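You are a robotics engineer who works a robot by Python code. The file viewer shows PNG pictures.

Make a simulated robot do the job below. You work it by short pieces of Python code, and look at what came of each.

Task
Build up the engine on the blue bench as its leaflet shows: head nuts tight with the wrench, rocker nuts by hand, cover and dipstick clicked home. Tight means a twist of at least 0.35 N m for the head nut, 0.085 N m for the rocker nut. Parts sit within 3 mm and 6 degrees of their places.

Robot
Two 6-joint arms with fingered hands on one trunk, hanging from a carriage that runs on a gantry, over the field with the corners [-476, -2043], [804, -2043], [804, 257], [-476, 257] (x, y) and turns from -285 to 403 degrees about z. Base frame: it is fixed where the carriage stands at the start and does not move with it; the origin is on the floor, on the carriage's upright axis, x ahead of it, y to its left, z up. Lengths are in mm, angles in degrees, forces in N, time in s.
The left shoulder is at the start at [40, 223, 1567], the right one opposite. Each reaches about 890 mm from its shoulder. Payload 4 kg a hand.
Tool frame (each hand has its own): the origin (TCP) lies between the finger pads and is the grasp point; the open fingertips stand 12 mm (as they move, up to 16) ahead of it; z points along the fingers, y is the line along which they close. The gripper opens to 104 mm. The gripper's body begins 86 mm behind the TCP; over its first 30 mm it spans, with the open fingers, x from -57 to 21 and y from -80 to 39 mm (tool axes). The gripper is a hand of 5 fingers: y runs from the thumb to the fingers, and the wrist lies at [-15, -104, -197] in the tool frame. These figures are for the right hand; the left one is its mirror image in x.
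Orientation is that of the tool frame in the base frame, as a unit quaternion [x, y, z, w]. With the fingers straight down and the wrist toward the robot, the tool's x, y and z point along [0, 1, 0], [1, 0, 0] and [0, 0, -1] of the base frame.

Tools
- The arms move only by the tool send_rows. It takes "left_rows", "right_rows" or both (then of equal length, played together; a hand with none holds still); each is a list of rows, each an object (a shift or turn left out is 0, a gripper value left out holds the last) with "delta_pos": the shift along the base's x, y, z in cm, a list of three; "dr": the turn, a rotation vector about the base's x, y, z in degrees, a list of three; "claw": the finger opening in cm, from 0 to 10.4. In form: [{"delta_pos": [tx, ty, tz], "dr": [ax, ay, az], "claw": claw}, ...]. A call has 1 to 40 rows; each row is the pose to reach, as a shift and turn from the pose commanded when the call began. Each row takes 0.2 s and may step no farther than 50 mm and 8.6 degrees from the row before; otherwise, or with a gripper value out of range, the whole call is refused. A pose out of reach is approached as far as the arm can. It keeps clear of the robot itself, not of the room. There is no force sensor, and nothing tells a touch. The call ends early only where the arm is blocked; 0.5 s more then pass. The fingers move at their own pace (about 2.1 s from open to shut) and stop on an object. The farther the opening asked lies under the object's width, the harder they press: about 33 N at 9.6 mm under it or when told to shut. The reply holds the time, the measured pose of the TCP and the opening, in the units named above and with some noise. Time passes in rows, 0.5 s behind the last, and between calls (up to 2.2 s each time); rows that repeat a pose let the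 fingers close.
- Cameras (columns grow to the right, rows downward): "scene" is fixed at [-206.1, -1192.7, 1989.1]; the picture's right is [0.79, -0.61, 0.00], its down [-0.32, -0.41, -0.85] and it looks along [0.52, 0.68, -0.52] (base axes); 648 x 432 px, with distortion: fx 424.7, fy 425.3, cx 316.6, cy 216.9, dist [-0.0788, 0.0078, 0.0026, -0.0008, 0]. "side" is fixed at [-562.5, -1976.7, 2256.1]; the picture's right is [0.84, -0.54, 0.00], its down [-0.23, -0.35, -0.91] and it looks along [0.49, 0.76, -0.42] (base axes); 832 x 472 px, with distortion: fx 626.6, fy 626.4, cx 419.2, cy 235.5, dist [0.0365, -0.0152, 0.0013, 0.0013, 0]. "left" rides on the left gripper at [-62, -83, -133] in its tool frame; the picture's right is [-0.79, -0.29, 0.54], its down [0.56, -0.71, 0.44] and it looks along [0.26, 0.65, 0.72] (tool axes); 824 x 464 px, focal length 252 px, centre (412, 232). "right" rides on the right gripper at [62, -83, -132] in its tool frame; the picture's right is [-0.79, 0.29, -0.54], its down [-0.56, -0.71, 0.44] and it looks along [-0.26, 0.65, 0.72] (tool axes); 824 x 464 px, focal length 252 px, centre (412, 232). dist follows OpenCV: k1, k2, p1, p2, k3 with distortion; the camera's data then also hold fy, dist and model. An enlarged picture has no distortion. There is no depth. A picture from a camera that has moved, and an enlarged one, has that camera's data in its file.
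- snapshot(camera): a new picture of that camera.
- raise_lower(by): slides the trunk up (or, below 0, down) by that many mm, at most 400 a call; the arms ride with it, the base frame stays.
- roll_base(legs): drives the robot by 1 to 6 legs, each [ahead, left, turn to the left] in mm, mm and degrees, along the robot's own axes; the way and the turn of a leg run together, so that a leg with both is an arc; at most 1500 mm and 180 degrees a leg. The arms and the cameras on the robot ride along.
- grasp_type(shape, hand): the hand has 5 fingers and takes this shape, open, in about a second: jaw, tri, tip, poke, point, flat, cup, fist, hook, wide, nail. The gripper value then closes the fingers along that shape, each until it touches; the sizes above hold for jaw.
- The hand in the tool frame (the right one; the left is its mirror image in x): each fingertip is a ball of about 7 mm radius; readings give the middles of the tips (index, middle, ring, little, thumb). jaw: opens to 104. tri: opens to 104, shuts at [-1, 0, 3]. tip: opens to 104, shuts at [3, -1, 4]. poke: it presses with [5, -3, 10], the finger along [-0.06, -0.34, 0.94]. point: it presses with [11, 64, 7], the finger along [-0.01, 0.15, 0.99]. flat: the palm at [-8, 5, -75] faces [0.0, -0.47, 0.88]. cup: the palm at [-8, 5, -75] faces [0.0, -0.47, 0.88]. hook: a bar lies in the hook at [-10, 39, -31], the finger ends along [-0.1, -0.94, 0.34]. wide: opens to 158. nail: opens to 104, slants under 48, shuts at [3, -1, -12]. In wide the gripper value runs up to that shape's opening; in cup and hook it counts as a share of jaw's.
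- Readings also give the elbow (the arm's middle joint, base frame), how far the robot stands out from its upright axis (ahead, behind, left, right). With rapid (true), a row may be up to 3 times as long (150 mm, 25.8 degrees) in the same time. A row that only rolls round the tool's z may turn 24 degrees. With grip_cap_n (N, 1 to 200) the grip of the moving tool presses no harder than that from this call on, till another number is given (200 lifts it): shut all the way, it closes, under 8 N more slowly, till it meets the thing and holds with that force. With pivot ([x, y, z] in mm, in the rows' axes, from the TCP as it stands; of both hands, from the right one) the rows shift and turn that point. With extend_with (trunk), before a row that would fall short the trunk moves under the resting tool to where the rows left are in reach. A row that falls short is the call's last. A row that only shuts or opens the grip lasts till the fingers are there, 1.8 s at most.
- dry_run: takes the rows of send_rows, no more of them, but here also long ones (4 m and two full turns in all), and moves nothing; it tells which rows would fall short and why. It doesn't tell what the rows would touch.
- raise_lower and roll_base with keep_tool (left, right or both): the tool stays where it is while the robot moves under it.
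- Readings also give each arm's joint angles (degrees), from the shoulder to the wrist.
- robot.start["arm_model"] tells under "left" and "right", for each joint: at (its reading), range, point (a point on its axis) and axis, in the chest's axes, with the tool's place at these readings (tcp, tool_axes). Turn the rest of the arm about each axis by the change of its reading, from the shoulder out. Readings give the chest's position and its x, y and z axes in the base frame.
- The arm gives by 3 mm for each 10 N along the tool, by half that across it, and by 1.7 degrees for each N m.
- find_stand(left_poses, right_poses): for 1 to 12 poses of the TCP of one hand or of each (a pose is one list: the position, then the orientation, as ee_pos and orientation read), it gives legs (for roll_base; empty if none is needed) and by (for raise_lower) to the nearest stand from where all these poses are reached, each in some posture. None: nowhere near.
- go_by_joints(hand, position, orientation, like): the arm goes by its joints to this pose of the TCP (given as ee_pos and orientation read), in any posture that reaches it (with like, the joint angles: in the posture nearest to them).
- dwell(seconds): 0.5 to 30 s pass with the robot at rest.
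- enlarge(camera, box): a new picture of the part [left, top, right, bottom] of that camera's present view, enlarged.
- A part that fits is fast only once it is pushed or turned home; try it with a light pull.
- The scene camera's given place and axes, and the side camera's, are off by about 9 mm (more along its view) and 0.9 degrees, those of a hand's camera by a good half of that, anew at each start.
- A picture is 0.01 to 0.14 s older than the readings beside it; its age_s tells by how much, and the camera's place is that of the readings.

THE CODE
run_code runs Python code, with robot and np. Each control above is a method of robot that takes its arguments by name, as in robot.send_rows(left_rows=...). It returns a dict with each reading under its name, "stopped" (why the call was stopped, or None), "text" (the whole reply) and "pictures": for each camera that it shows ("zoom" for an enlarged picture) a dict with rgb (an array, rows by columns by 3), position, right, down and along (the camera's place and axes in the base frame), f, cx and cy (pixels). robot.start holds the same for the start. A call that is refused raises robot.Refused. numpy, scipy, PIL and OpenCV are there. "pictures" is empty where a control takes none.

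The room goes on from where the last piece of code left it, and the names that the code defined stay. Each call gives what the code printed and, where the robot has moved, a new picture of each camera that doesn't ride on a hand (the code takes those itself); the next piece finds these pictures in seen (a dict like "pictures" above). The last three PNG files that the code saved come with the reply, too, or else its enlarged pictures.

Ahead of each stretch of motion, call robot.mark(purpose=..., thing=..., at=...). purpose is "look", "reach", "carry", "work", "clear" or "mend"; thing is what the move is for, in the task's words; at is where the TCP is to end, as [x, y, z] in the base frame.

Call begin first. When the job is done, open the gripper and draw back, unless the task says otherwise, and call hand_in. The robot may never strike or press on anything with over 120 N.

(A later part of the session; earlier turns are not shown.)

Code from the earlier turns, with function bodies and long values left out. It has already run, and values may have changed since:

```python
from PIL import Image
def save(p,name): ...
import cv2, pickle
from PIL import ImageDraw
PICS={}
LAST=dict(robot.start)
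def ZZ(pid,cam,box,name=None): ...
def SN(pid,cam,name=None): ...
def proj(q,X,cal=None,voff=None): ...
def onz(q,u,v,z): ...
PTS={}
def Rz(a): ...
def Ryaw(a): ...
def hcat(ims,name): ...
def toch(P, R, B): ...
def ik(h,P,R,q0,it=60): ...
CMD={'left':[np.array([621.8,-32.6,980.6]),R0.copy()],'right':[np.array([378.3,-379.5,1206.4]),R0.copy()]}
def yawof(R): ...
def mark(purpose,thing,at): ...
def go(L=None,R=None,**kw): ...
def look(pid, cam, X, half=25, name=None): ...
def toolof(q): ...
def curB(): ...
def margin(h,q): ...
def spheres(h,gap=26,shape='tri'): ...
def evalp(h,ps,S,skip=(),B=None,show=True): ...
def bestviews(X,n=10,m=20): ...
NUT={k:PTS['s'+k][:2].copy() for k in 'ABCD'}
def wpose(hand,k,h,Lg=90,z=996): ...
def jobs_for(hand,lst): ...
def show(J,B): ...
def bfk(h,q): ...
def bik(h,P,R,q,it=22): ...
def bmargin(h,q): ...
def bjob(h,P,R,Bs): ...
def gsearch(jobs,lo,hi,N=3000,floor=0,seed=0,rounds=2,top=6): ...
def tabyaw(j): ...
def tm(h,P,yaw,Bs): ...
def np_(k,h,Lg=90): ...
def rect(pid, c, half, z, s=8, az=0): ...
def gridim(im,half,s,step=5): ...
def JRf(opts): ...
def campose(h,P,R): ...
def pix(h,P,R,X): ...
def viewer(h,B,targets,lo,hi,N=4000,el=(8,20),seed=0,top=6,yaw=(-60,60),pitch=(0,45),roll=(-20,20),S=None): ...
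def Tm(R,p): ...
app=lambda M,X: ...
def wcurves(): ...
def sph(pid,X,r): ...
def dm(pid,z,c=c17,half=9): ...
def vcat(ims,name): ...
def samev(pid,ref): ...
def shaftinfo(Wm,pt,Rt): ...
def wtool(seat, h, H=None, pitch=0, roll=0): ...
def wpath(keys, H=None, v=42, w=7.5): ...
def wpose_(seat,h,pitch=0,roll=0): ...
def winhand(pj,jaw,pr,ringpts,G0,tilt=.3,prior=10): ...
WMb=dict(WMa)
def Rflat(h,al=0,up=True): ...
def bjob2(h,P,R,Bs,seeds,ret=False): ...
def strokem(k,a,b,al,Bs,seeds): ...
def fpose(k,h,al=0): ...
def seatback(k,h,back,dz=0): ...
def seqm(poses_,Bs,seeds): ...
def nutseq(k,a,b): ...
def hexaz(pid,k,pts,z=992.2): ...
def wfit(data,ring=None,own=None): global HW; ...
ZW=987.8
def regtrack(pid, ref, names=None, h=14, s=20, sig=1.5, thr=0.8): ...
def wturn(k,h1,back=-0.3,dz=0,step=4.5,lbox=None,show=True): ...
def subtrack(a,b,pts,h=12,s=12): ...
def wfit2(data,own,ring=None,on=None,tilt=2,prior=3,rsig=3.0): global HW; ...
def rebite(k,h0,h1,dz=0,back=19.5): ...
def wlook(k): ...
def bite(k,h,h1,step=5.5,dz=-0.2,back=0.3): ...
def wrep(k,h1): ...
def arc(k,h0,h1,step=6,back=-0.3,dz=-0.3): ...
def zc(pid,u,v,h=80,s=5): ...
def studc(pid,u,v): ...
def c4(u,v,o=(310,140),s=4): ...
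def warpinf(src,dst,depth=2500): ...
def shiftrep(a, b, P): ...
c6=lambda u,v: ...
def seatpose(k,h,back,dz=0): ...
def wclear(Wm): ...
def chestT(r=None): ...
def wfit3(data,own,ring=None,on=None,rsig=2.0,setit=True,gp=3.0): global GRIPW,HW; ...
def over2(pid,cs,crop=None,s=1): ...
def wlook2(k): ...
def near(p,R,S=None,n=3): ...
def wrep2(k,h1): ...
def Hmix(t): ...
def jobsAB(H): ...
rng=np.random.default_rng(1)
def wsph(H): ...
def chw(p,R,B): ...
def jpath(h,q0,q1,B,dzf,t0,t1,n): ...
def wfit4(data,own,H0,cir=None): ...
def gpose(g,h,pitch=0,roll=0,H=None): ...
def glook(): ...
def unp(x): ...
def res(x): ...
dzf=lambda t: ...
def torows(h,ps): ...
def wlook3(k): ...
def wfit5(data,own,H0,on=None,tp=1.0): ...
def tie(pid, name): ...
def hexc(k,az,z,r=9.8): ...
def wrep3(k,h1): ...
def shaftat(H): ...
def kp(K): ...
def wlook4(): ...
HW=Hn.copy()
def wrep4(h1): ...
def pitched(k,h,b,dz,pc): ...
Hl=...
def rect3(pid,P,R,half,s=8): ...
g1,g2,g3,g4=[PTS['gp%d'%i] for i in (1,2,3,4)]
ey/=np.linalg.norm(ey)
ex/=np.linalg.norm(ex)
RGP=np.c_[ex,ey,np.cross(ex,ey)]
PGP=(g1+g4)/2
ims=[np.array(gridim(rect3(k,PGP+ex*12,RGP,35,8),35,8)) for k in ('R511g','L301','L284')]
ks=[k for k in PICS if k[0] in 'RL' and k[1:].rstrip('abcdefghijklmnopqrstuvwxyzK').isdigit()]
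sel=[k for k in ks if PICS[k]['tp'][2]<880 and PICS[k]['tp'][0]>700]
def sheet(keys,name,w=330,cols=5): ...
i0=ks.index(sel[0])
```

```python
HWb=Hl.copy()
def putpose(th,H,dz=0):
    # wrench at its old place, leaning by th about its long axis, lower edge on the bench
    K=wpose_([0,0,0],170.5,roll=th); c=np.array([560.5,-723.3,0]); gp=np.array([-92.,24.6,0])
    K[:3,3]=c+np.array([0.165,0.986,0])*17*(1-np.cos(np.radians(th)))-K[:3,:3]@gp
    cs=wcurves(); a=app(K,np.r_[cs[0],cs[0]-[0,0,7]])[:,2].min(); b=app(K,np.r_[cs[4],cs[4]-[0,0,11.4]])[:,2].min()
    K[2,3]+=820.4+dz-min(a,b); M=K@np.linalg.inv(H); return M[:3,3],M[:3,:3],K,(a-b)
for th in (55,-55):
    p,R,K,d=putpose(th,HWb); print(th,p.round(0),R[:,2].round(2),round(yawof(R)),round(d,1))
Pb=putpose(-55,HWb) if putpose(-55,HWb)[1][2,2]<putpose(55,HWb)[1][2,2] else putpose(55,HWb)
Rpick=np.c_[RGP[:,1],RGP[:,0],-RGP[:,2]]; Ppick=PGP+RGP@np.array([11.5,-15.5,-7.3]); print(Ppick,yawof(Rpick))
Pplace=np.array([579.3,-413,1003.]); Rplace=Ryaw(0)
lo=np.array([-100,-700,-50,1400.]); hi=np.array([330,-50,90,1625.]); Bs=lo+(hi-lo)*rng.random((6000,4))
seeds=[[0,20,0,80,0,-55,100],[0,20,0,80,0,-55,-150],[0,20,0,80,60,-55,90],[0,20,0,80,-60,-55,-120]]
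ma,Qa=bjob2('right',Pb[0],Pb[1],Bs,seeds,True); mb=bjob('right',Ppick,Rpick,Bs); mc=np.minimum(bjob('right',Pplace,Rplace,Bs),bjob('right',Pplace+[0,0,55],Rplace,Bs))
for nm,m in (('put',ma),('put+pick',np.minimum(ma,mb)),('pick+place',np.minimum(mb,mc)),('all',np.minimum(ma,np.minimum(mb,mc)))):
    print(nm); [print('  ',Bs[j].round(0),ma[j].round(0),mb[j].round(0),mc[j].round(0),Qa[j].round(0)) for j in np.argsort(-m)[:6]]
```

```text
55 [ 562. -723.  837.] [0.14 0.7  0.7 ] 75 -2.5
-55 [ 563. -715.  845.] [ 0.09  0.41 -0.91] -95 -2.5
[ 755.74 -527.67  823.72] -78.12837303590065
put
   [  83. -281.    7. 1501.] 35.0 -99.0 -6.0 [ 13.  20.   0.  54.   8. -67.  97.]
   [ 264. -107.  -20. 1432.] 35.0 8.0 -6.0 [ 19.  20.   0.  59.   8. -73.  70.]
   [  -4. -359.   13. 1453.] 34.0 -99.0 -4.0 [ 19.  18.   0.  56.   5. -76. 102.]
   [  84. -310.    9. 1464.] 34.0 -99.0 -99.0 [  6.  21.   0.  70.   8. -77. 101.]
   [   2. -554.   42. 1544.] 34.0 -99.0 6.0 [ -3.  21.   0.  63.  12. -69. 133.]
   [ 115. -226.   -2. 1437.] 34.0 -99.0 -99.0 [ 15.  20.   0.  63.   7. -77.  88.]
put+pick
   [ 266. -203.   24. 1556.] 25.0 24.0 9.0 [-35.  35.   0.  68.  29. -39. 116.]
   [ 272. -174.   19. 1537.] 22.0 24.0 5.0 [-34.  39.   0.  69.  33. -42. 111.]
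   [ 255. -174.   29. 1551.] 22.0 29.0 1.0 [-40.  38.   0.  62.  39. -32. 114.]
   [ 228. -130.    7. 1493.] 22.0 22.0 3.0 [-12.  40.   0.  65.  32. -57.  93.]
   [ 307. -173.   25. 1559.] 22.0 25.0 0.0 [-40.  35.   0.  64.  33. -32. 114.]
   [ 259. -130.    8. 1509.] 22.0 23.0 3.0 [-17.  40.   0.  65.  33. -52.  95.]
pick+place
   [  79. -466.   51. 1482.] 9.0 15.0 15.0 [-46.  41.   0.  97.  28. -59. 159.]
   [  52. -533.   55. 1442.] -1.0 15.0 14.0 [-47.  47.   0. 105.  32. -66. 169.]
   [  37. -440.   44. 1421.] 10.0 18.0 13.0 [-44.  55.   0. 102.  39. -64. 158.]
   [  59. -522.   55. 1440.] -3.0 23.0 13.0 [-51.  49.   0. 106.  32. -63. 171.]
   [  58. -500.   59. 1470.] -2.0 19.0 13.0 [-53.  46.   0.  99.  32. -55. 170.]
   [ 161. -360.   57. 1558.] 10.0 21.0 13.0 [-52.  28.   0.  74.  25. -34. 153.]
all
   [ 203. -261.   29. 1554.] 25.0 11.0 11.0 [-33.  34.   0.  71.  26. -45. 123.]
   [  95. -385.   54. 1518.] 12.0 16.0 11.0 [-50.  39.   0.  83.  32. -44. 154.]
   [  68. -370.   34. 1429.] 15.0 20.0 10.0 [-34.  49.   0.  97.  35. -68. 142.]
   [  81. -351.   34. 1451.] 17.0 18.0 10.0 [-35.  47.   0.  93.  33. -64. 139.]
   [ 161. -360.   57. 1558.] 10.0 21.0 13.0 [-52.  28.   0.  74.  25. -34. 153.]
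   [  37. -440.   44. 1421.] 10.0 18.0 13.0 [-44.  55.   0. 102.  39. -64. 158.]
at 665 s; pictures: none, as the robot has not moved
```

```python
lo=np.array([-100,-900,-90,1380.]); hi=np.array([380,0,100,1625.]); Bs=lo+(hi-lo)*rng.random((7000,4))
ma,Qa=bjob2('right',Pb[0],Pb[1],Bs,seeds,True)
RES2={}
for h in ('right','left'):
    for flip in (0,1):
        sgn=(1 if h=='right' else -1)*(-1 if flip else 1); F=Rz(180) if flip else np.eye(3)
        Pp=PGP+RGP@np.array([11.5,-15.5*sgn,-7.3]); Pq=np.array([579.3,-397.5-15.5*sgn,1003.])
        mc=np.minimum(bjob(h,Pq,Rplace@F,Bs),bjob(h,Pq+[0,0,55],Rplace@F,Bs))
        for tl in (1,0):
            Rk=(Rpick if tl else Ryaw(-78))@F; mb=bjob(h,Pp,Rk,Bs); RES2[h,flip,tl]=(mb,mc); m=np.minimum(mb,mc); j=np.argsort(-m)[:3]
            print(h,flip,tl,'pick max %.0f place max %.0f'%(mb.max(),mc.max()),[(Bs[i].round(0).tolist(),int(m[i]),int(ma[i])) for i in j])
```

```text
right 0 1 pick max 34 place max 34 [([81.0, -585.0, 77.0, 1506.0], 14, -99), ([57.0, -509.0, 57.0, 1442.0], 12, -99), ([85.0, -530.0, 71.0, 1519.0], 11, -99)]
right 0 0 pick max 34 place max 34 [([177.0, -659.0, 88.0, 1521.0], 12, -3), ([57.0, -509.0, 57.0, 1442.0], 12, -99), ([192.0, -524.0, 83.0, 1596.0], 11, -99)]
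right 1 1 pick max 35 place max 25 [([246.0, -737.0, 93.0, 1606.0], 14, -2), ([241.0, -482.0, 80.0, 1588.0], 14, -99), ([152.0, -721.0, 84.0, 1512.0], 12, -99)]
right 1 0 pick max 34 place max 25 [([211.0, -738.0, 89.0, 1519.0], 19, -3), ([237.0, -644.0, 83.0, 1548.0], 18, -99), ([251.0, -639.0, 85.0, 1538.0], 16, -99)]
left 0 1 pick max 35 place max 34 [([160.0, -395.0, -57.0, 1556.0], 13, -99), ([159.0, -431.0, -57.0, 1554.0], 12, -99), ([122.0, -301.0, -72.0, 1532.0], 11, -99)]
left 0 0 pick max 35 place max 34 [([202.0, -168.0, -90.0, 1545.0], 11, -99), ([197.0, -285.0, -80.0, 1569.0], 9, -99), ([209.0, -140.0, -88.0, 1518.0], 9, -99)]
left 1 1 pick max 30 place max 19 [([310.0, -728.0, -27.0, 1575.0], 9, -99), ([368.0, -713.0, -30.0, 1602.0], 9, -99), ([356.0, -719.0, -30.0, 1611.0], 7, -99)]
left 1 0 pick max 33 place max 19 [([368.0, -713.0, -30.0, 1602.0], 9, -99), ([310.0, -728.0, -27.0, 1575.0], 9, -99), ([277.0, -679.0, -33.0, 1556.0], 6, -99)]
at 665 s; pictures: none, as the robot has not moved
```

```python
def best(h,P,yaws,Bs): return np.max([tm(h,P,y,Bs) for y in yaws],0)
def pair(h,Pa,Pb_,opts,Bs,lift_=60): return np.max([np.minimum(np.minimum(tm(h,Pa,a,Bs),tm(h,Pb_,b,Bs)),tm(h,np.array(Pb_)+[0,0,lift_],b,Bs)) for a,b in opts],0)
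lo=np.array([-250,-900,-90,1380.]); hi=np.array([330,100,90,1625.]); Bs=lo+(hi-lo)*rng.random((150000,4)); anyy=range(-180,180,30)
JOB={}
for h in ('right','left'):
    J_={}
    J_['plate']=np.minimum(tm(h,[579,-413,1003],0,Bs),tm(h,[579,-413,1060],0,Bs))
    J_['rodpick']=np.minimum(best(h,[467,-119,890],anyy,Bs),best(h,[467,-174,890],anyy,Bs))
    J_['rodput']=np.minimum(best(h,[594,-398,1015],anyy,Bs),best(h,[594,-398,1080],anyy,Bs))
    J_['K1']=pair(h,[592,-154,835],[568,-381,1025],[(60,-90),(-120,90)],Bs,35)
    J_['K2']=pair(h,[696,-385,828],[568,-415,1025],[(0,90),(180,-90)],Bs,35)
    J_['nutpick']=np.minimum(best(h,[543,-212,838],anyy,Bs),best(h,[595,-231,838],anyy,Bs))
    J_['screw']=np.max([np.min([tm(h,[568,-398,1045],y+d,Bs) for d in (-60,-30,0,30,60)],0) for y in anyy],0)
    JOB[h]=J_
    for names_ in (list(J_),[k for k in J_ if k!='K2'],[k for k in J_ if k not in('K2','plate')],['plate','K2','screw'],['rodpick','rodput','K1'],['nutpick','screw']):
        m=np.min([J_[k] for k in names_],0); j=np.argsort(-m)[:2]; print(h,names_); [print('    ',Bs[i].round(0),{k:int(v[i]) for k,v in J_.items()}) for i in j]
```

```text
right ['plate', 'rodpick', 'rodput', 'K1', 'K2', 'nutpick', 'screw']
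     [ 316.   45.   -7. 1568.] {'plate': 16, 'rodpick': 8, 'rodput': 21, 'K1': 12, 'K2': 13, 'nutpick': 20, 'screw': 11}
     [ 281.   63.  -10. 1535.] {'plate': 16, 'rodpick': 8, 'rodput': 22, 'K1': 11, 'K2': 10, 'nutpick': 20, 'screw': 13}
right ['plate', 'rodpick', 'rodput', 'K1', 'nutpick', 'screw']
     [ 114.   91.   -1. 1520.] {'plate': 19, 'rodpick': 17, 'rodput': 27, 'K1': 14, 'K2': -29, 'nutpick': 25, 'screw': 17}
     [ 185.   75.   -2. 1549.] {'plate': 17, 'rodpick': 15, 'rodput': 28, 'K1': 15, 'K2': -29, 'nutpick': 23, 'screw': 14}
right ['rodpick', 'rodput', 'K1', 'nutpick', 'screw']
     [ 114.   91.   -1. 1520.] {'plate': 19, 'rodpick': 17, 'rodput': 27, 'K1': 14, 'K2': -29, 'nutpick': 25, 'screw': 17}
     [ 185.   75.   -2. 1549.] {'plate': 17, 'rodpick': 15, 'rodput': 28, 'K1': 15, 'K2': -29, 'nutpick': 23, 'screw': 14}
right ['plate', 'K2', 'screw']
     [  72. -137.   13. 1476.] {'plate': 19, 'rodpick': 0, 'rodput': 19, 'K1': -2, 'K2': 16, 'nutpick': 15, 'screw': 17}
     [  43. -186.   17. 1471.] {'plate': 20, 'rodpick': 0, 'rodput': 20, 'K1': -11, 'K2': 16, 'nutpick': 15, 'screw': 16}
right ['rodpick', 'rodput', 'K1']
     [ 306.   96.    8. 1621.] {'plate': -20, 'rodpick': 23, 'rodput': 21, 'K1': 23, 'K2': -30, 'nutpick': 27, 'screw': 0}
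     [ 217.   88.   10. 1605.] {'plate': 2, 'rodpick': 24, 'rodput': 22, 'K1': 21, 'K2': -29, 'nutpick': 17, 'screw': 3}
right ['nutpick', 'screw']
     [  79.   53.   -0. 1536.] {'plate': 26, 'rodpick': 14, 'rodput': 31, 'K1': -22, 'K2': -30, 'nutpick': 21, 'screw': 23}
     [  89.   45.   -1. 1532.] {'plate': 26, 'rodpick': 12, 'rodput': 31, 'K1': -9, 'K2': -30, 'nutpick': 21, 'screw': 23}
left ['plate', 'rodpick', 'rodput', 'K1', 'K2', 'nutpick', 'screw']
     [ 238. -774.    0. 1508.] {'plate': 10, 'rodpick': 25, 'rodput': 14, 'K1': 10, 'K2': 7, 'nutpick': 29, 'screw': 9}
     [ 237. -813.    7. 1483.] {'plate': 12, 'rodpick': 25, 'rodput': 14, 'K1': 9, 'K2': 7, 'nutpick': 28, 'screw': 8}
left ['plate', 'rodpick', 'rodput', 'K1', 'nutpick', 'screw']
     [ -61.  -79.  -66. 1491.] {'plate': 26, 'rodpick': 29, 'rodput': 32, 'K1': 23, 'K2': -29, 'nutpick': 29, 'screw': 24}
     [ -39.  -86.  -66. 1497.] {'plate': 24, 'rodpick': 26, 'rodput': 31, 'K1': 23, 'K2': -29, 'nutpick': 28, 'screw': 24}
left ['rodpick', 'rodput', 'K1', 'nutpick', 'screw']
     [ -61.  -79.  -66. 1491.] {'plate': 26, 'rodpick': 29, 'rodput': 32, 'K1': 23, 'K2': -29, 'nutpick': 29, 'screw': 24}
     [ -39.  -86.  -66. 1497.] {'plate': 24, 'rodpick': 26, 'rodput': 31, 'K1': 23, 'K2': -29, 'nutpick': 28, 'screw': 24}
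left ['plate', 'K2', 'screw']
     [ 243. -895.   15. 1476.] {'plate': 20, 'rodpick': 17, 'rodput': 23, 'K1': -26, 'K2': 11, 'nutpick': 7, 'screw': 16}
     [ 252. -899.   15. 1472.] {'plate': 19, 'rodpick': 19, 'rodput': 21, 'K1': -26, 'K2': 11, 'nutpick': 11, 'screw': 15}
left ['rodpick', 'rodput', 'K1']
     [ -51. -213.  -48. 1476.] {'plate': 14, 'rodpick': 29, 'rodput': 31, 'K1': 27, 'K2': -27, 'nutpick': 27, 'screw': 14}
     [ -18. -330.  -38. 1501.] {'plate': 9, 'rodpick': 27, 'rodput': 29, 'K1': 26, 'K2': -27, 'nutpick': 26, 'screw': 9}
left ['nutpick', 'screw']
     [ -17.   44.  -76. 1497.] {'plate': 27, 'rodpick': 26, 'rodput': 33, 'K1': 17, 'K2': -30, 'nutpick': 28, 'screw': 26}
     [ -26.   66.  -76. 1494.] {'plate': 20, 'rodpick': 28, 'rodput': 33, 'K1': 8, 'K2': -30, 'nutpick': 27, 'screw': 26}
at 665 s; pictures: none, as the robot has not moved
```

```python
b=np.array([[266,-203,24,1556],[228,-130,7,1493],[259,-130,8,1509.]]); Bs=np.r_[b,b[rng.integers(3,size=1500)]+rng.normal(size=(1500,4))*[35,45,8,25]]
ma,Qa=bjob2('right',Pb[0],Pb[1],Bs,seeds,True); ma2=bjob2('right',Pb[0]+[0,0,200],Pb[1],Bs,seeds); mb=bjob('right',Ppick,Rpick,Bs); mb2=bjob('right',Ppick+[0,0,230],Ryaw(-60),Bs)
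m=np.minimum(np.minimum(ma,mb),np.minimum(ma2,mb2)+5); m=m-np.abs(Bs[:,3]-1520)*.06
for j in np.argsort(-m)[:8]: print(Bs[j].round(0),ma[j].round(),ma2[j].round(),mb[j].round(),mb2[j].round(),Qa[j].round(0))
T2=[114,80,0,1520]
res=viewer('left',T2,[[575,-398,1010],[560,-398,1060],[590,-398,990]],[350,-50,1020],[650,300,1250],N=30000,el=(12,28),yaw=(-70,40),pitch=(10,70),roll=(-40,40),top=10)
```

```text
[ 278. -118.   -8. 1497.] 29.0 9.0 15.0 14.0 [  4.  29.   0.  59.  19. -61.  79.]
[ 299. -114.   -6. 1524.] 28.0 6.0 11.0 16.0 [  2.  30.   0.  54.  21. -55.  78.]
[ 274. -100.  -10. 1459.] 27.0 9.0 14.0 14.0 [  6.  31.   0.  64.  20. -67.  77.]
[ 282.  -94.   -8. 1502.] 28.0 10.0 10.0 17.0 [  8.  30.   0.  50.  21. -58.  74.]
[ 261. -128.   -5. 1497.] 28.0 6.0 14.0 16.0 [  1.  30.   0.  61.  20. -61.  82.]
[ 241. -180.   -3. 1482.] 29.0 6.0 13.0 10.0 [ -4.  28.   0.  73.  17. -68.  90.]
[ 266. -129.  -12. 1475.] 31.0 15.0 12.0 8.0 [  9.  25.   0.  62.  14. -67.  77.]
[ 240. -140.   -8. 1455.] 29.0 12.0 13.0 11.0 [  4.  28.   0.  69.  17. -71.  83.]
4630 36
[ 577.  120. 1183.] [-35.  63. -19.] 15 639 -76 13.6 [ -9.   1.   0. 115.  92. -49. -70.]
[ 649.   89. 1196.] [-69.  51.  -7.] 19 656 -88 14.8 [ 18.  -1.   0.  95.  82. -77. -62.]
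[ 576.  104. 1155.] [-56.  54. -18.] 14 659 -80 15.5 [  2.   2.   0. 105.  88. -70. -62.]
[ 617.  196. 1212.] [-34.  66. -24.] 15 719 -82 32.0 [  0.  19.   0. 106. 116. -47. -73.]
[ 596.  163. 1164.] [-41.  49. -24.] 16 700 -81 23.2 [ -0.  10.   0. 110.  87. -59. -51.]
[ 611.  171. 1190.] [-19.  48. -35.] 18 690 -80 19.4 [ -4.   6.   0. 117.  76. -47. -37.]
[ 568.  153. 1137.] [-45.  50. -36.] 13 712 -82 25.6 [  5.  12.   0.  96. 102. -72. -58.]
[ 636.  188. 1101.] [-42.  36. -25.] 13 709 -86 24.1 [ 10.  10.   0.  94.  78. -67. -48.]
[ 597.  155. 1130.] [-42.  14. -39.] 20 698 -86 17.3 [ 14.   2.   0. 100.  62. -89. -19.]
[ 577.  129. 1234.] [-63.  60. -35.] 18 724 -86 24.8 [ 17.  10.   0.  92. 111. -86. -55.]
at 665 s; pictures: none, as the robot has not moved
```

```python
Bs=np.r_[b,b[rng.integers(3,size=2500)]+rng.normal(size=(2500,4))*[35,45,8,25]]; Bs[:,3]=1516
ma,Qa=bjob2('right',Pb[0],Pb[1],Bs,seeds,True); mb=bjob('right',Ppick,Rpick,Bs); m=np.minimum(ma,mb)
for j in np.argsort(-m)[:6]: print(Bs[j].round(0),ma[j].round(),mb[j].round(),Qa[j].round(0))
T1=Bs[np.argmax(m)].round(0).tolist(); B0=curB()
pc,Rc=toch(Pb[0],Pb[1],T1); print(pc.round(0))
for c in ([330,-480,-405],[300,-500,-405],[380,-430,-405],[280,-450,-400]):
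    for tw in (0,30,60):
        q,e=ik('right',np.array(c,float),Rz(tw)@Rc,np.array([0,30,0,90,20,-70,60.])); print(c,tw,round(margin('right',q)),round(e,1),q.round(0),chw(np.array(c,float),Rc,B0)[0].round(0),chw(np.array(c,float),Rc,T1)[0].round(0))
print(toch(*CMD['left'],B0)[0],LAST['left_joint angles'])
```

```text
[ 286.  -98.    2. 1516.] 23.0 23.0 [ -9.  38.   0.  57.  32. -51.  84.]
[ 195. -250.   24. 1516.] 23.0 23.0 [-33.  38.   0.  79.  28. -52. 122.]
[ 268. -119.    6. 1516.] 22.0 23.0 [-13.  38.   0.  61.  32. -52.  90.]
[ 306.  -63.    0. 1516.] 22.0 23.0 [ -3.  39.   0.  47.  35. -49.  75.]
[ 232. -180.   13. 1516.] 22.0 22.0 [-23.  38.   0.  71.  30. -53. 105.]
[ 314.  -59.   -0. 1516.] 22.0 24.0 [ -3.  39.   0.  47.  36. -49.  74.]
[ 256. -627. -671.]
[330, -480, -405] 0 -10 16.5 [-39.  87.   0. 126.  55. -69. 144.] [ 497. -224. 1110.] [ 633. -566. 1111.]
[330, -480, -405] 30 -6 37.8 [-34.  81.   0. 124.  52. -68. 108.] [ 497. -224. 1110.] [ 633. -566. 1111.]
[330, -480, -405] 60 -8 49.7 [-35.  84.   0. 123.  56. -57.  77.] [ 497. -224. 1110.] [ 633. -566. 1111.]
[300, -500, -405] 0 -14 77.4 [-46.  93.   0. 128.  60. -61. 146.] [ 512. -257. 1110.] [ 603. -587. 1111.]
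[300, -500, -405] 30 -8 109.6 [-37.  83.   0. 128.  59. -63. 105.] [ 512. -257. 1110.] [ 603. -587. 1111.]
[300, -500, -405] 60 -9 115.3 [-38.  86.   0. 126.  63. -53.  72.] [ 512. -257. 1110.] [ 603. -587. 1111.]
[380, -430, -405] 0 -1 0.0 [  -4.   37.    0.  119.   26. -112.  112.] [ 454. -168. 1110.] [ 681. -514. 1111.]
[380, -430, -405] 30 8 0.0 [  -6.   42.    0.  119.   31. -103.   86.] [ 454. -168. 1110.] [ 681. -514. 1111.]
[380, -430, -405] 60 17 0.0 [ -7.  46.   0. 118.  37. -94.  58.] [ 454. -168. 1110.] [ 681. -514. 1111.]
[280, -450, -400] 0 -9 75.0 [-44.  85.   0. 137.  54. -72. 150.] [ 460. -270. 1115.] [ 582. -538. 1116.]
[280, -450, -400] 30 -3 107.1 [-40.  76.   0. 136.  52. -74. 112.] [ 460. -270. 1115.] [ 582. -538. 1116.]
[280, -450, -400] 60 -6 121.0 [-37.  81.   0. 135.  57. -62.  77.] [ 460. -270. 1115.] [ 582. -538. 1116.]
[ 499.57   -7.28 -446.7 ] [15.7, -4.9, 0.0, 82.6, 71.7, -81.2, -77.0]
at 665 s; pictures: none, as the robot has not moved
```

```python
import inspect
a=SN('S0','scene'); b=SN('D0','side'); c=SN('R0x','right')
save(a,'a.png'); save(b,'b.png'); save(c,'c.png')
```

```text
at 665 s; pictures: a.png, b.png, c.png
```

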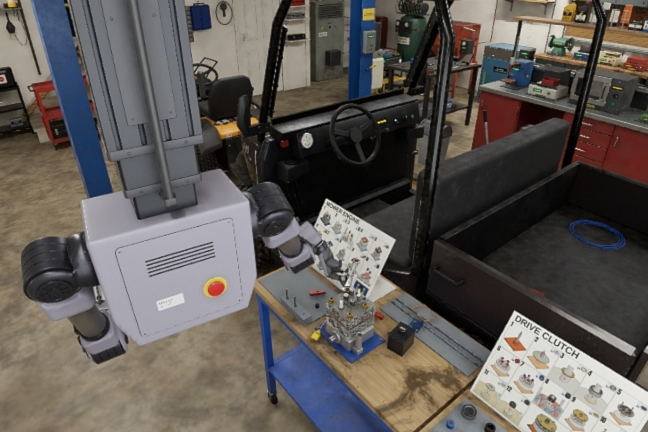

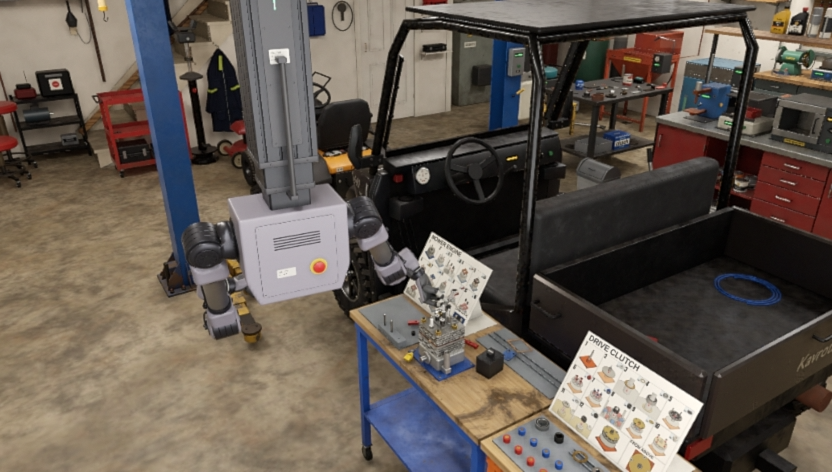

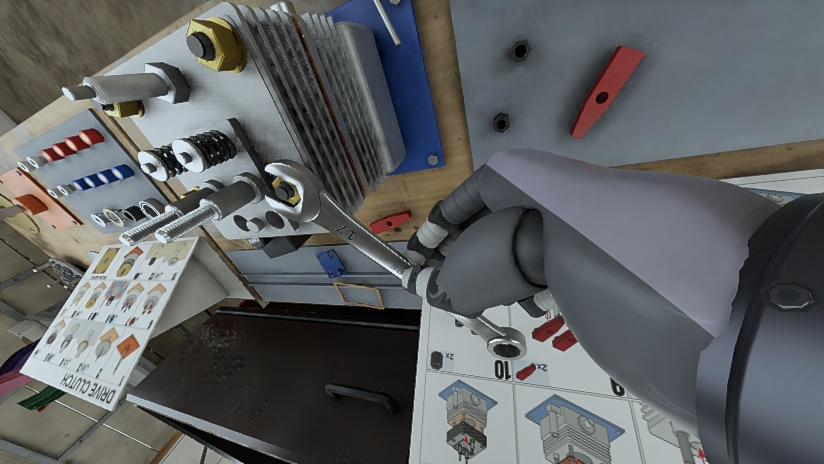

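```python
p0,Rc0=CMD['right']
u52=np.array([np.cos(np.radians(52)),np.sin(np.radians(52)),0]); un=Rz(37)@np.array([0,1,0.])
pa=p0+6.3*un
rows=[(p0+3.2*un,Rc0,None),(pa,Rc0,None),(pa+1.5*u52+[0,0,3],Rc0,None),(pa+4*u52+[0,0,8],Rc0,None),(pa+7*u52+[0,0,15],Rc0,None),(pa+11*u52+[0,0,25],Rc0,None),(pa+14*u52+[0,0,36],Rc0,None)]
evalp('right',rows,spheres('right',2))
mark('carry','wrench',[563,-715,845])
go(R=rows,cap=12)
i=wlook4()
SN('R%d'%i,'right','b.png')
```

```text
[ 647. -290.  992.] 159 m 19 step 0 (np.float64(38.7), 'engine') [ 23.  25.   0.  39. -12. -92. -61.]
[ 645. -287.  992.] 159 m 19 step 0 (np.float64(39.6), 'engine') [ 23.  25.   0.  39. -12. -92. -61.]
[ 646. -286.  995.] 159 m 19 step 0 (np.float64(41.4), 'engine') [ 23.  25.   0.  39. -12. -92. -61.]
[ 648. -284. 1000.] 159 m 18 step 1 (np.float64(44.8), 'engine') [ 23.  25.   0.  40. -12. -93. -62.]
[ 650. -282. 1007.] 159 m 17 step 1 (np.float64(49.6), 'engine') [ 23.  26.   0.  41. -12. -94. -62.]
[ 652. -279. 1017.] 159 m 15 step 2 (np.float64(57.0), 'engine') [ 23.  26.   0.  43. -11. -96. -63.]
[ 654. -276. 1028.] 159 m 13 step 2 (np.float64(63.4), 'engine') [ 23.  27.   0.  45. -11. -98. -63.]
min margin 13.4 max step 2 min clear 38.7
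right t 666.7 pos [ 651.5 -280.3 1026.5] yaw 160.3 err [-2.32 -4.01 -1.89] [-0.06  0.57 -0.46] gap 3.6 q [23, 27, 0, 45, -11, -98, -63]
pics 512 t 666.7 [[6.6, 13.7, 3.8], [-10.6, 8.6, 2.6], [2.9, -1.5, 0.9]] 3.6
at 667 s; pictures: scene, side, a.png, b.png
```

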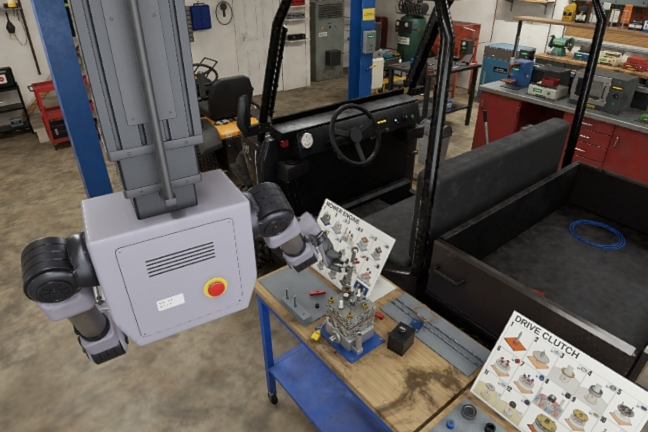

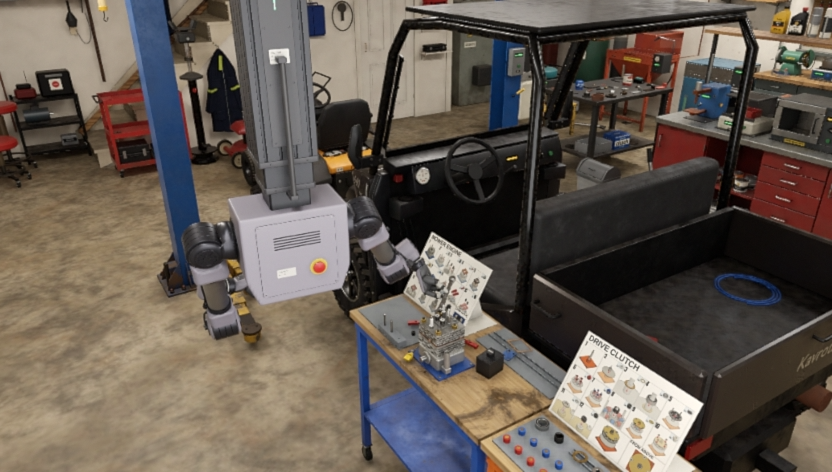

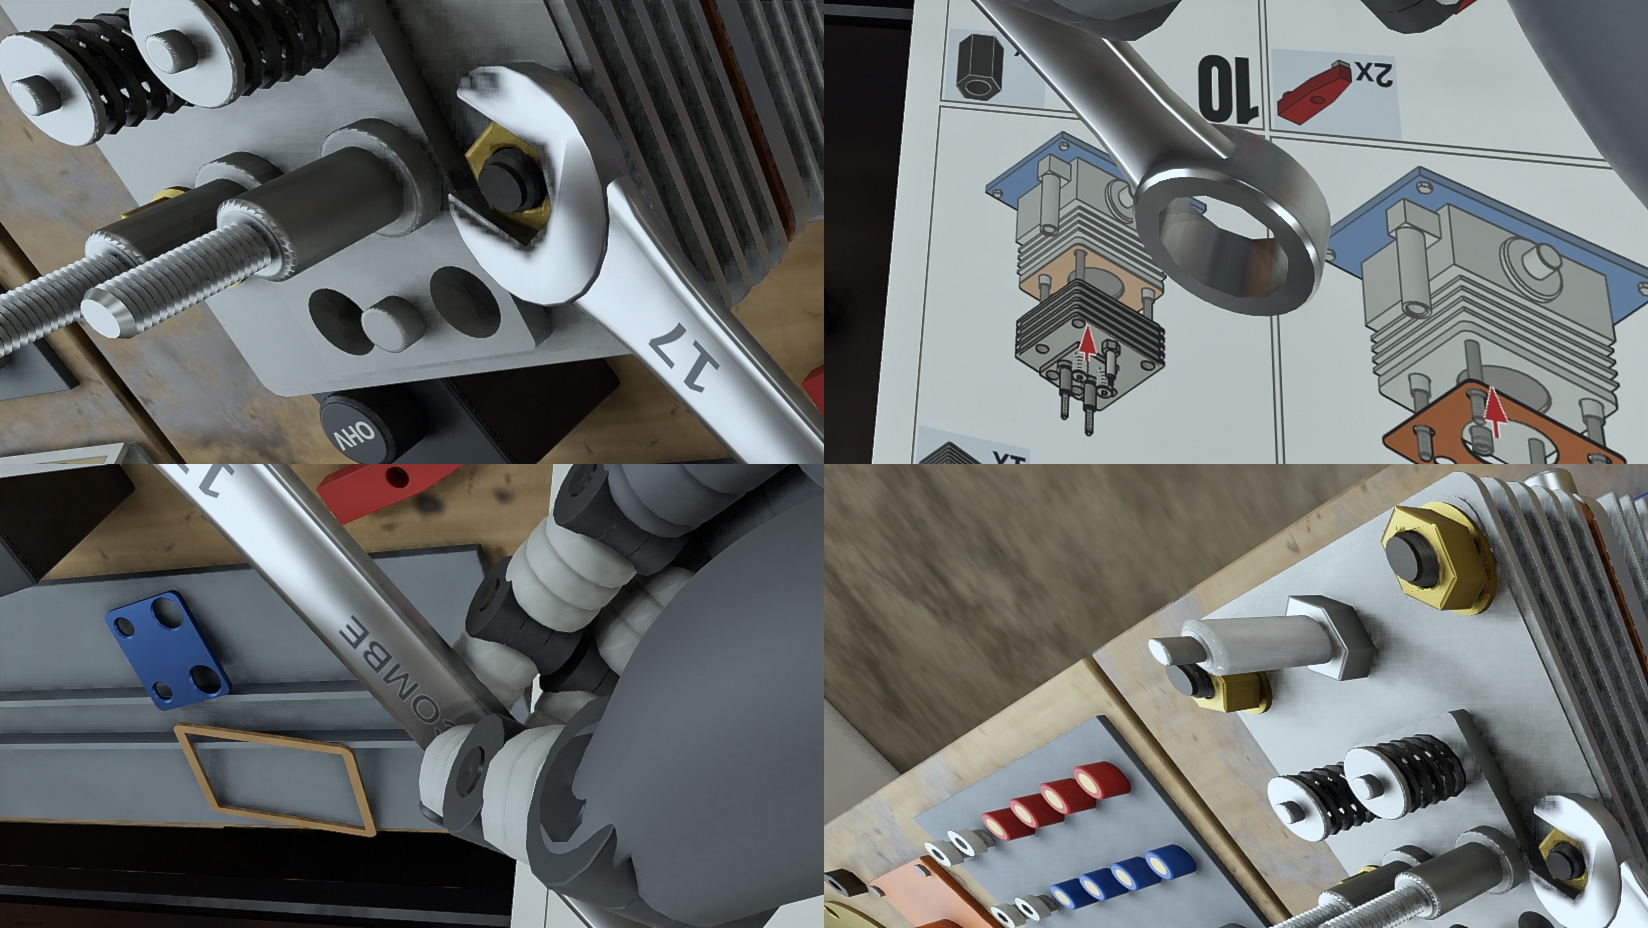

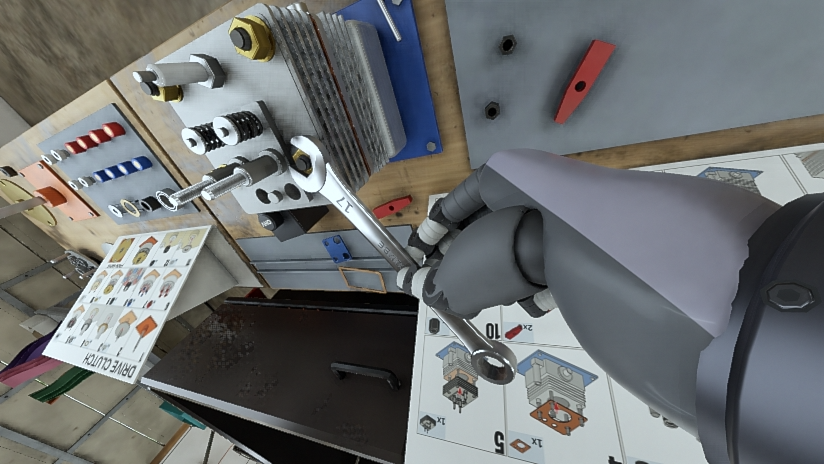

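```python
print({k:np.round(v,1).tolist() for k,v in WMb.items()})
print(NUT,ZW)
look('D512','side',[600,-320,1005],half=50); look('S512','scene',[600,-320,1005],half=50)
ZZ('R512n','right',[255,120,365,200])
vcat([np.hstack([cv2.resize(PICS['D512']['rgb'],(818,464)),cv2.resize(PICS['S512']['rgb'],(696,464))])],'a.png')
save(PICS['R512n'],'b.png')
```

```text
{'tipL': [13.1, 9.4, 4.0], 'tipR': [12.9, -9.3, 4.0], 'inL': [-5.6, 8.7, 4.0], 'inR': [-5.7, -8.8, 4.0], 'ring': [-179.2, 47.3, 6.2], 'tipLb': [12.8, 8.8, -3.0], 'tipRb': [12.8, -8.8, -3.0], 'inLb': [-5.5, 8.8, -3.0], 'inRb': [-5.5, -8.8, -3.0], 'ringb': [-179.1, 47.3, -5.2]}
{'A': array([ 501.24, -350.53]), 'B': array([ 572.98, -350.17]), 'C': array([ 573.06, -446.28]), 'D': array([ 501.14, -445.81])} 987.8
at 667 s; pictures: a.png, b.png
```

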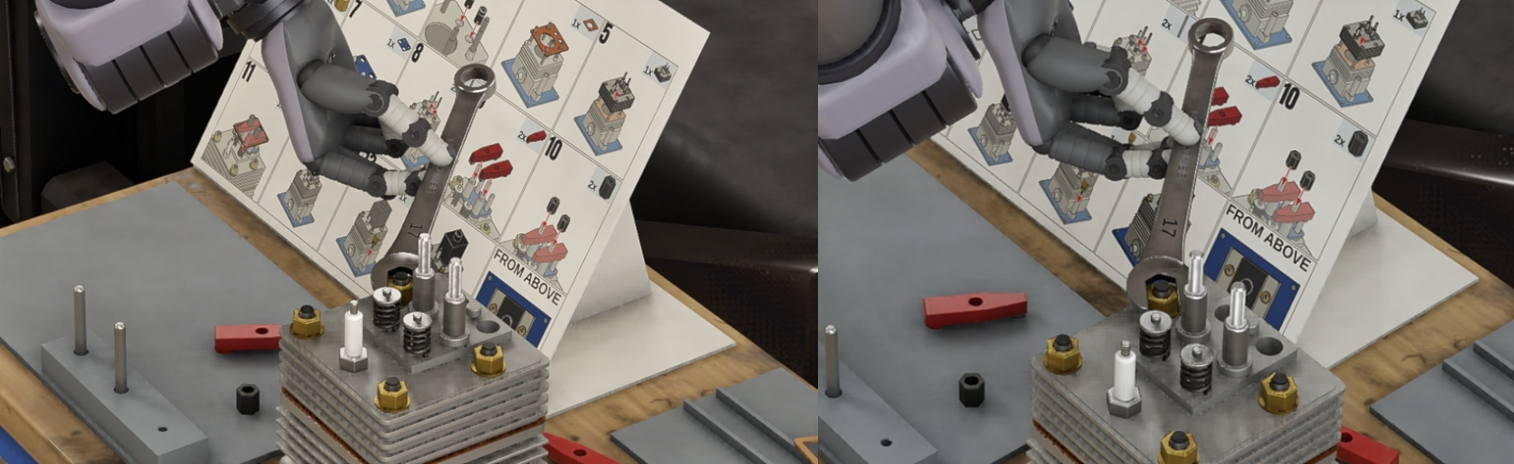

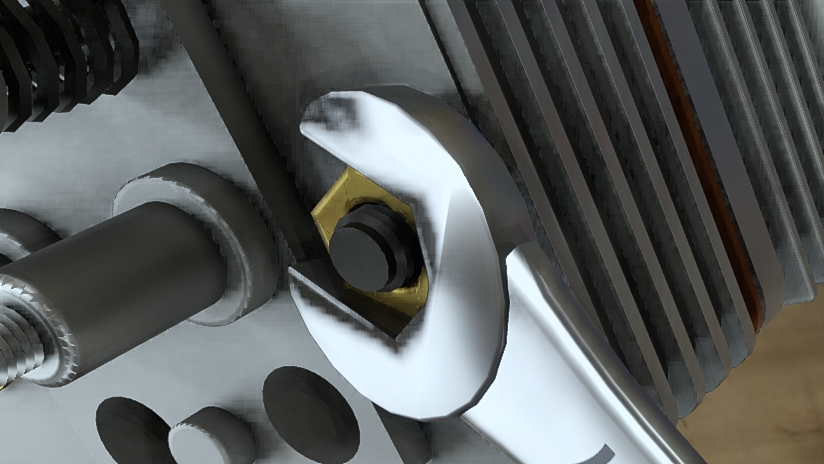

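```python
print(PICS['D512']['rgb'].shape,PICS['S512']['rgb'].shape)
data={'R512n':{'tipL':(290,267),'tipR':(300,127),'inL':(397,343),'inR':(418,200)},'R512r':{'ring':(404,240)}}
Wm,Hn=wfit5(data,'R512n',HW,tp=3)
for pid in ['R512n','R512r','D512','S512']:
    pass
cs=[app(Wm,c) for c in wcurves()]
vcat([np.hstack([over2('R512n',cs),over2('R512r',cs)]),np.hstack([cv2.resize(over2('D512',cs),(824,464)),cv2.resize(over2('S512',cs),(824,464))])],'a.png')
print(proj('R512n',np.array([*NUT['B'],996.4])))
```

```text
(474, 832, 3) (436, 648, 3)
seat [ 573.6 -348.   991.6] h 39.1 roll 0.6 pitch -14.8 res [ 0.1 -1.1  0.3  1.2 -0.4  0.8 -2.9 -1.1  5.3  0.1  0. ]
tips in shaft frame [[-9.5, -2.0, -4.9], [-27.4, -1.6, -6.3], [-18.5, -2.1, 8.1]] turn in hand [ 3.7 18.5  5.1]
[358.96 258.9 ]
at 667 s; pictures: a.png
```

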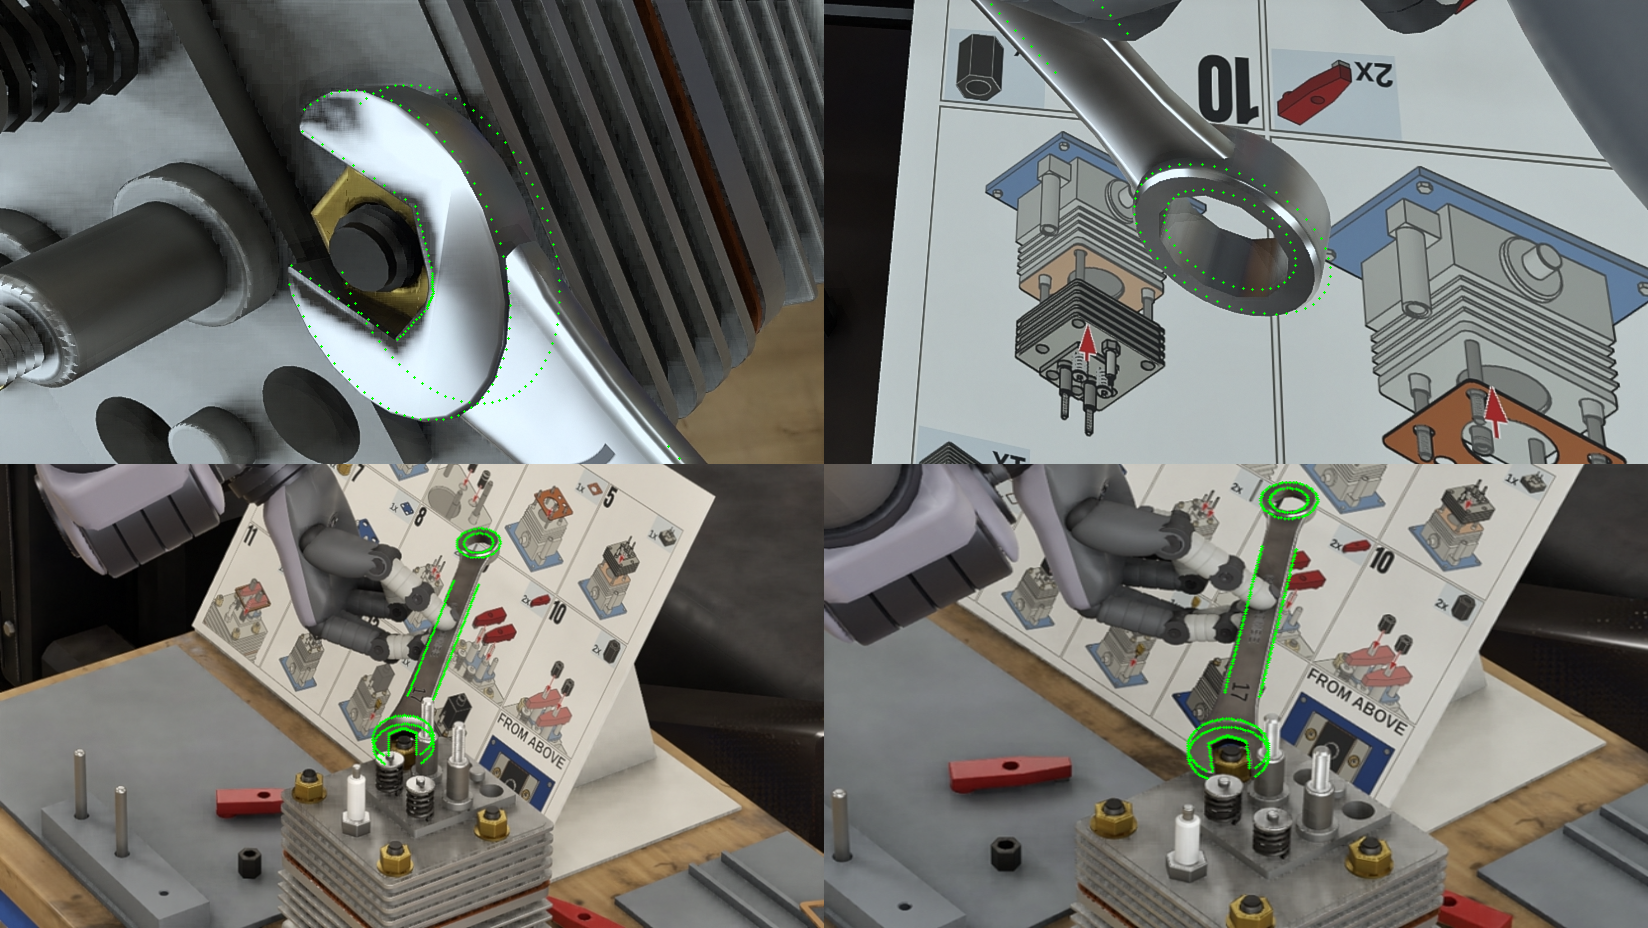

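```python
q=PICS['R512n']
ZZ('R512m','right',[285,140,327,182])
Image.fromarray(PICS['R512m']['rgb']).resize((PICS['R512m']['rgb'].shape[1]*2,PICS['R512m']['rgb'].shape[0]*2),Image.BICUBIC).save('a.png')
print(PICS['R512m']['rgb'].shape,[k for k in PICS if k.startswith('R51') or k.startswith('R50')])
```

```text
(464, 824, 3) ['R50', 'R51', 'R500j', 'R500r', 'R500t', 'R500f', 'R501j', 'R501r', 'R501t', 'R501f', 'R502j', 'R502r', 'R502t', 'R502f', 'R502u', 'R503j', 'R503r', 'R503t', 'R503f', 'R503u', 'R504j', 'R504r', 'R504t', 'R504f', 'R504u', 'R505j', 'R505r', 'R505t', 'R505f', 'R506j', 'R506r', 'R506t', 'R506c', 'R507j', 'R507r', 'R507t', 'R507c', 'R508j', 'R508r', 'R508t', 'R508c', 'R509j', 'R509r', 'R509t', 'R509c', 'R510j', 'R510r', 'R510t', 'R510c', 'R511j', 'R511r', 'R511t', 'R511c', 'R511g', 'R511k', 'R511K', 'R511f', 'R512j', 'R512r', 'R512t', 'R512c', 'R512', 'R512n', 'R512m']
at 667 s; pictures: a.png
```

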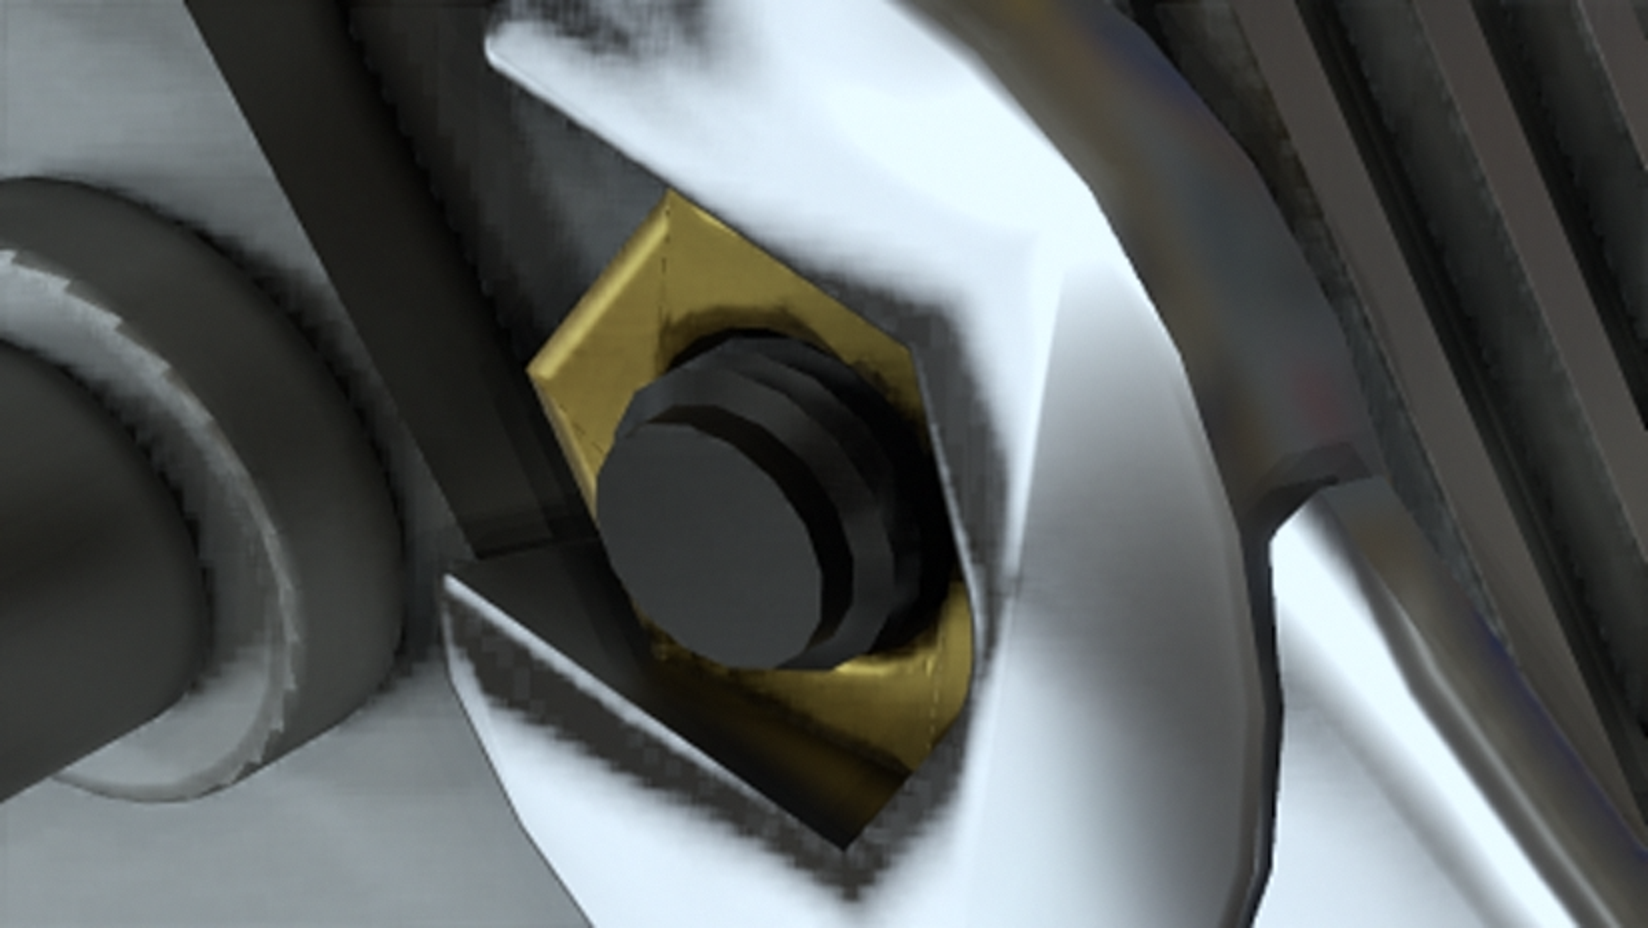

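```python
c=onz('R512m',355,272,996.4); print('stud seen at',c-[*NUT['B'],996.4])
P_=[onz('R512m',*uv,991.4) for uv in [(264,186),(335,95),(327,326),(467,382)]]
for p in P_:
    d=p[:2]-c[:2]; print(d.round(2),np.linalg.norm(d).round(2),(np.degrees(np.arctan2(d[1],d[0]))%60).round(1))
d=P_[1]-P_[0]; print('edge',np.degrees(np.arctan2(d[1],d[0]))%60)
d=P_[2]-P_[0]; print('edge',np.degrees(np.arctan2(d[1],d[0]))%60)
d=P_[3]-P_[2]; print('edge',np.degrees(np.arctan2(d[1],d[0]))%60)
d=P_[2]-P_[1]; print('short diag',(np.degrees(np.arctan2(d[1],d[0]))+30)%60)
ims=[np.array(gridim(rect(p,c,22,991.4,s=14,az=54-90),22,14)) for p in ['R512m','R511j','R510j']]
Image.fromarray(np.hstack(ims)).save('a.png')
print('jaw axis',np.degrees(np.arctan2(-Wm[1,0],-Wm[0,0])), 'jaw normal',Wm[:3,1])
```

```text
stud seen at [-0.01  0.    0.  ]
[-5.33 -8.39] 9.94 57.6
[-9.53  0.41] 9.54 57.5
[ 4.01 -9.17] 10.01 53.6
[ 9.36 -0.45] 9.37 57.3
edge 55.522603857912486
edge 55.25937279426172
edge 58.5097690878548
short diag 54.73810571249142
jaw axis 54.625270501425476 jaw normal [ 0.8  -0.59  0.08]
at 667 s; pictures: a.png
```

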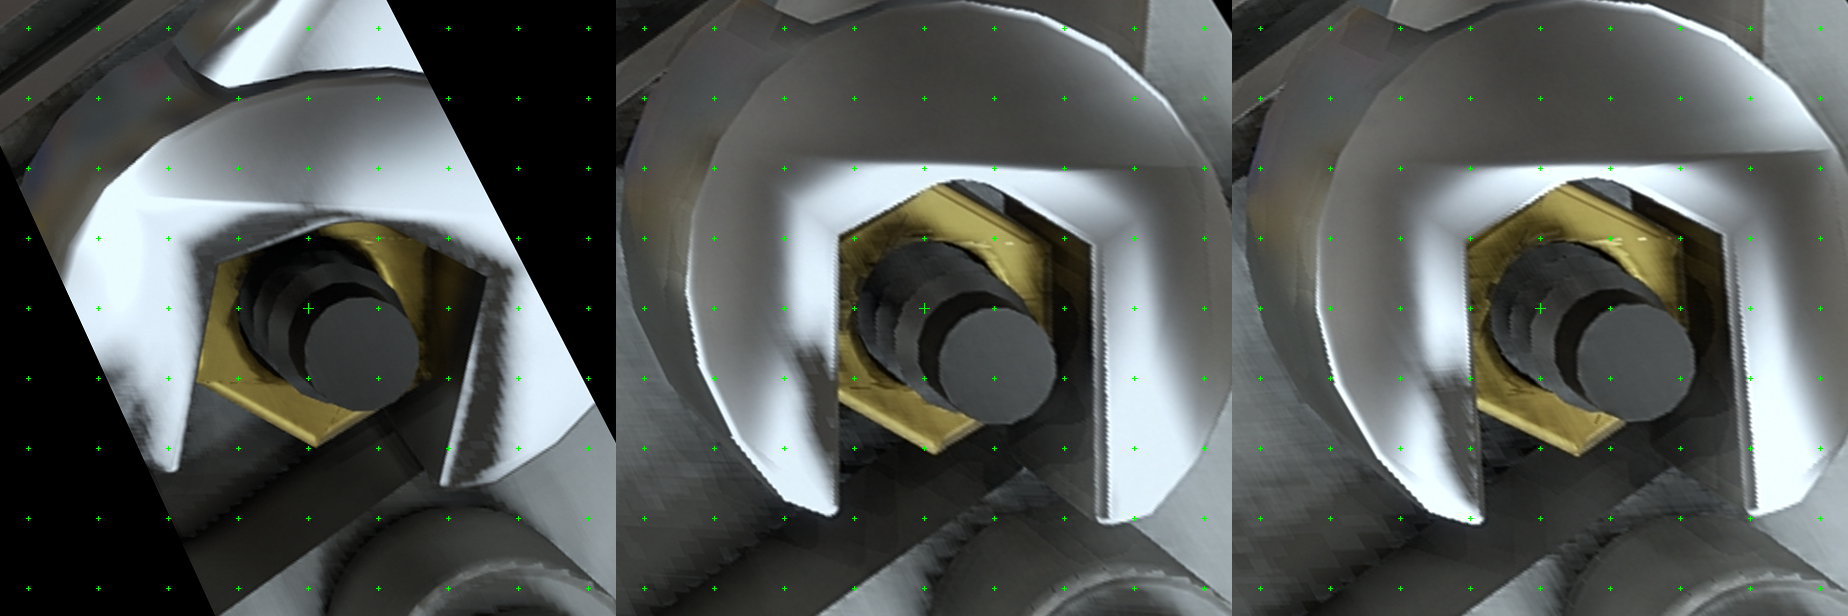

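```python
p0,Rc0=CMD['right']
un=Rz(39)@np.array([0,1,0.]); uj=-Wm[:3,0]
rows=[(p0+1.8*un,Rc0,None),(p0+3.6*un,Rc0,None),(p0+4.2*un+2*uj+[0,0,1],Rc0,None),(p0+4.2*un+4*uj+[0,0,2],Rc0,None)]
mark('mend','wrench',rows[-1][0])
go(R=rows,cap=12)
i=wlook4()
```

```text
right t 668.0 pos [ 656.1 -270.6 1031.7] yaw 159.7 err [ 2.68 -0.74  0.33] [-0.    0.23 -0.14] gap 3.0 q [25, 26, 0, 43, -12, -97, -64]
pics 513 t 668.0 [[6.7, 10.7, 3.9], [-9.9, 9.3, 3.0], [-0.9, -3.8, 2.3]] 3.0
at 668 s; pictures: scene, side, a.png
```

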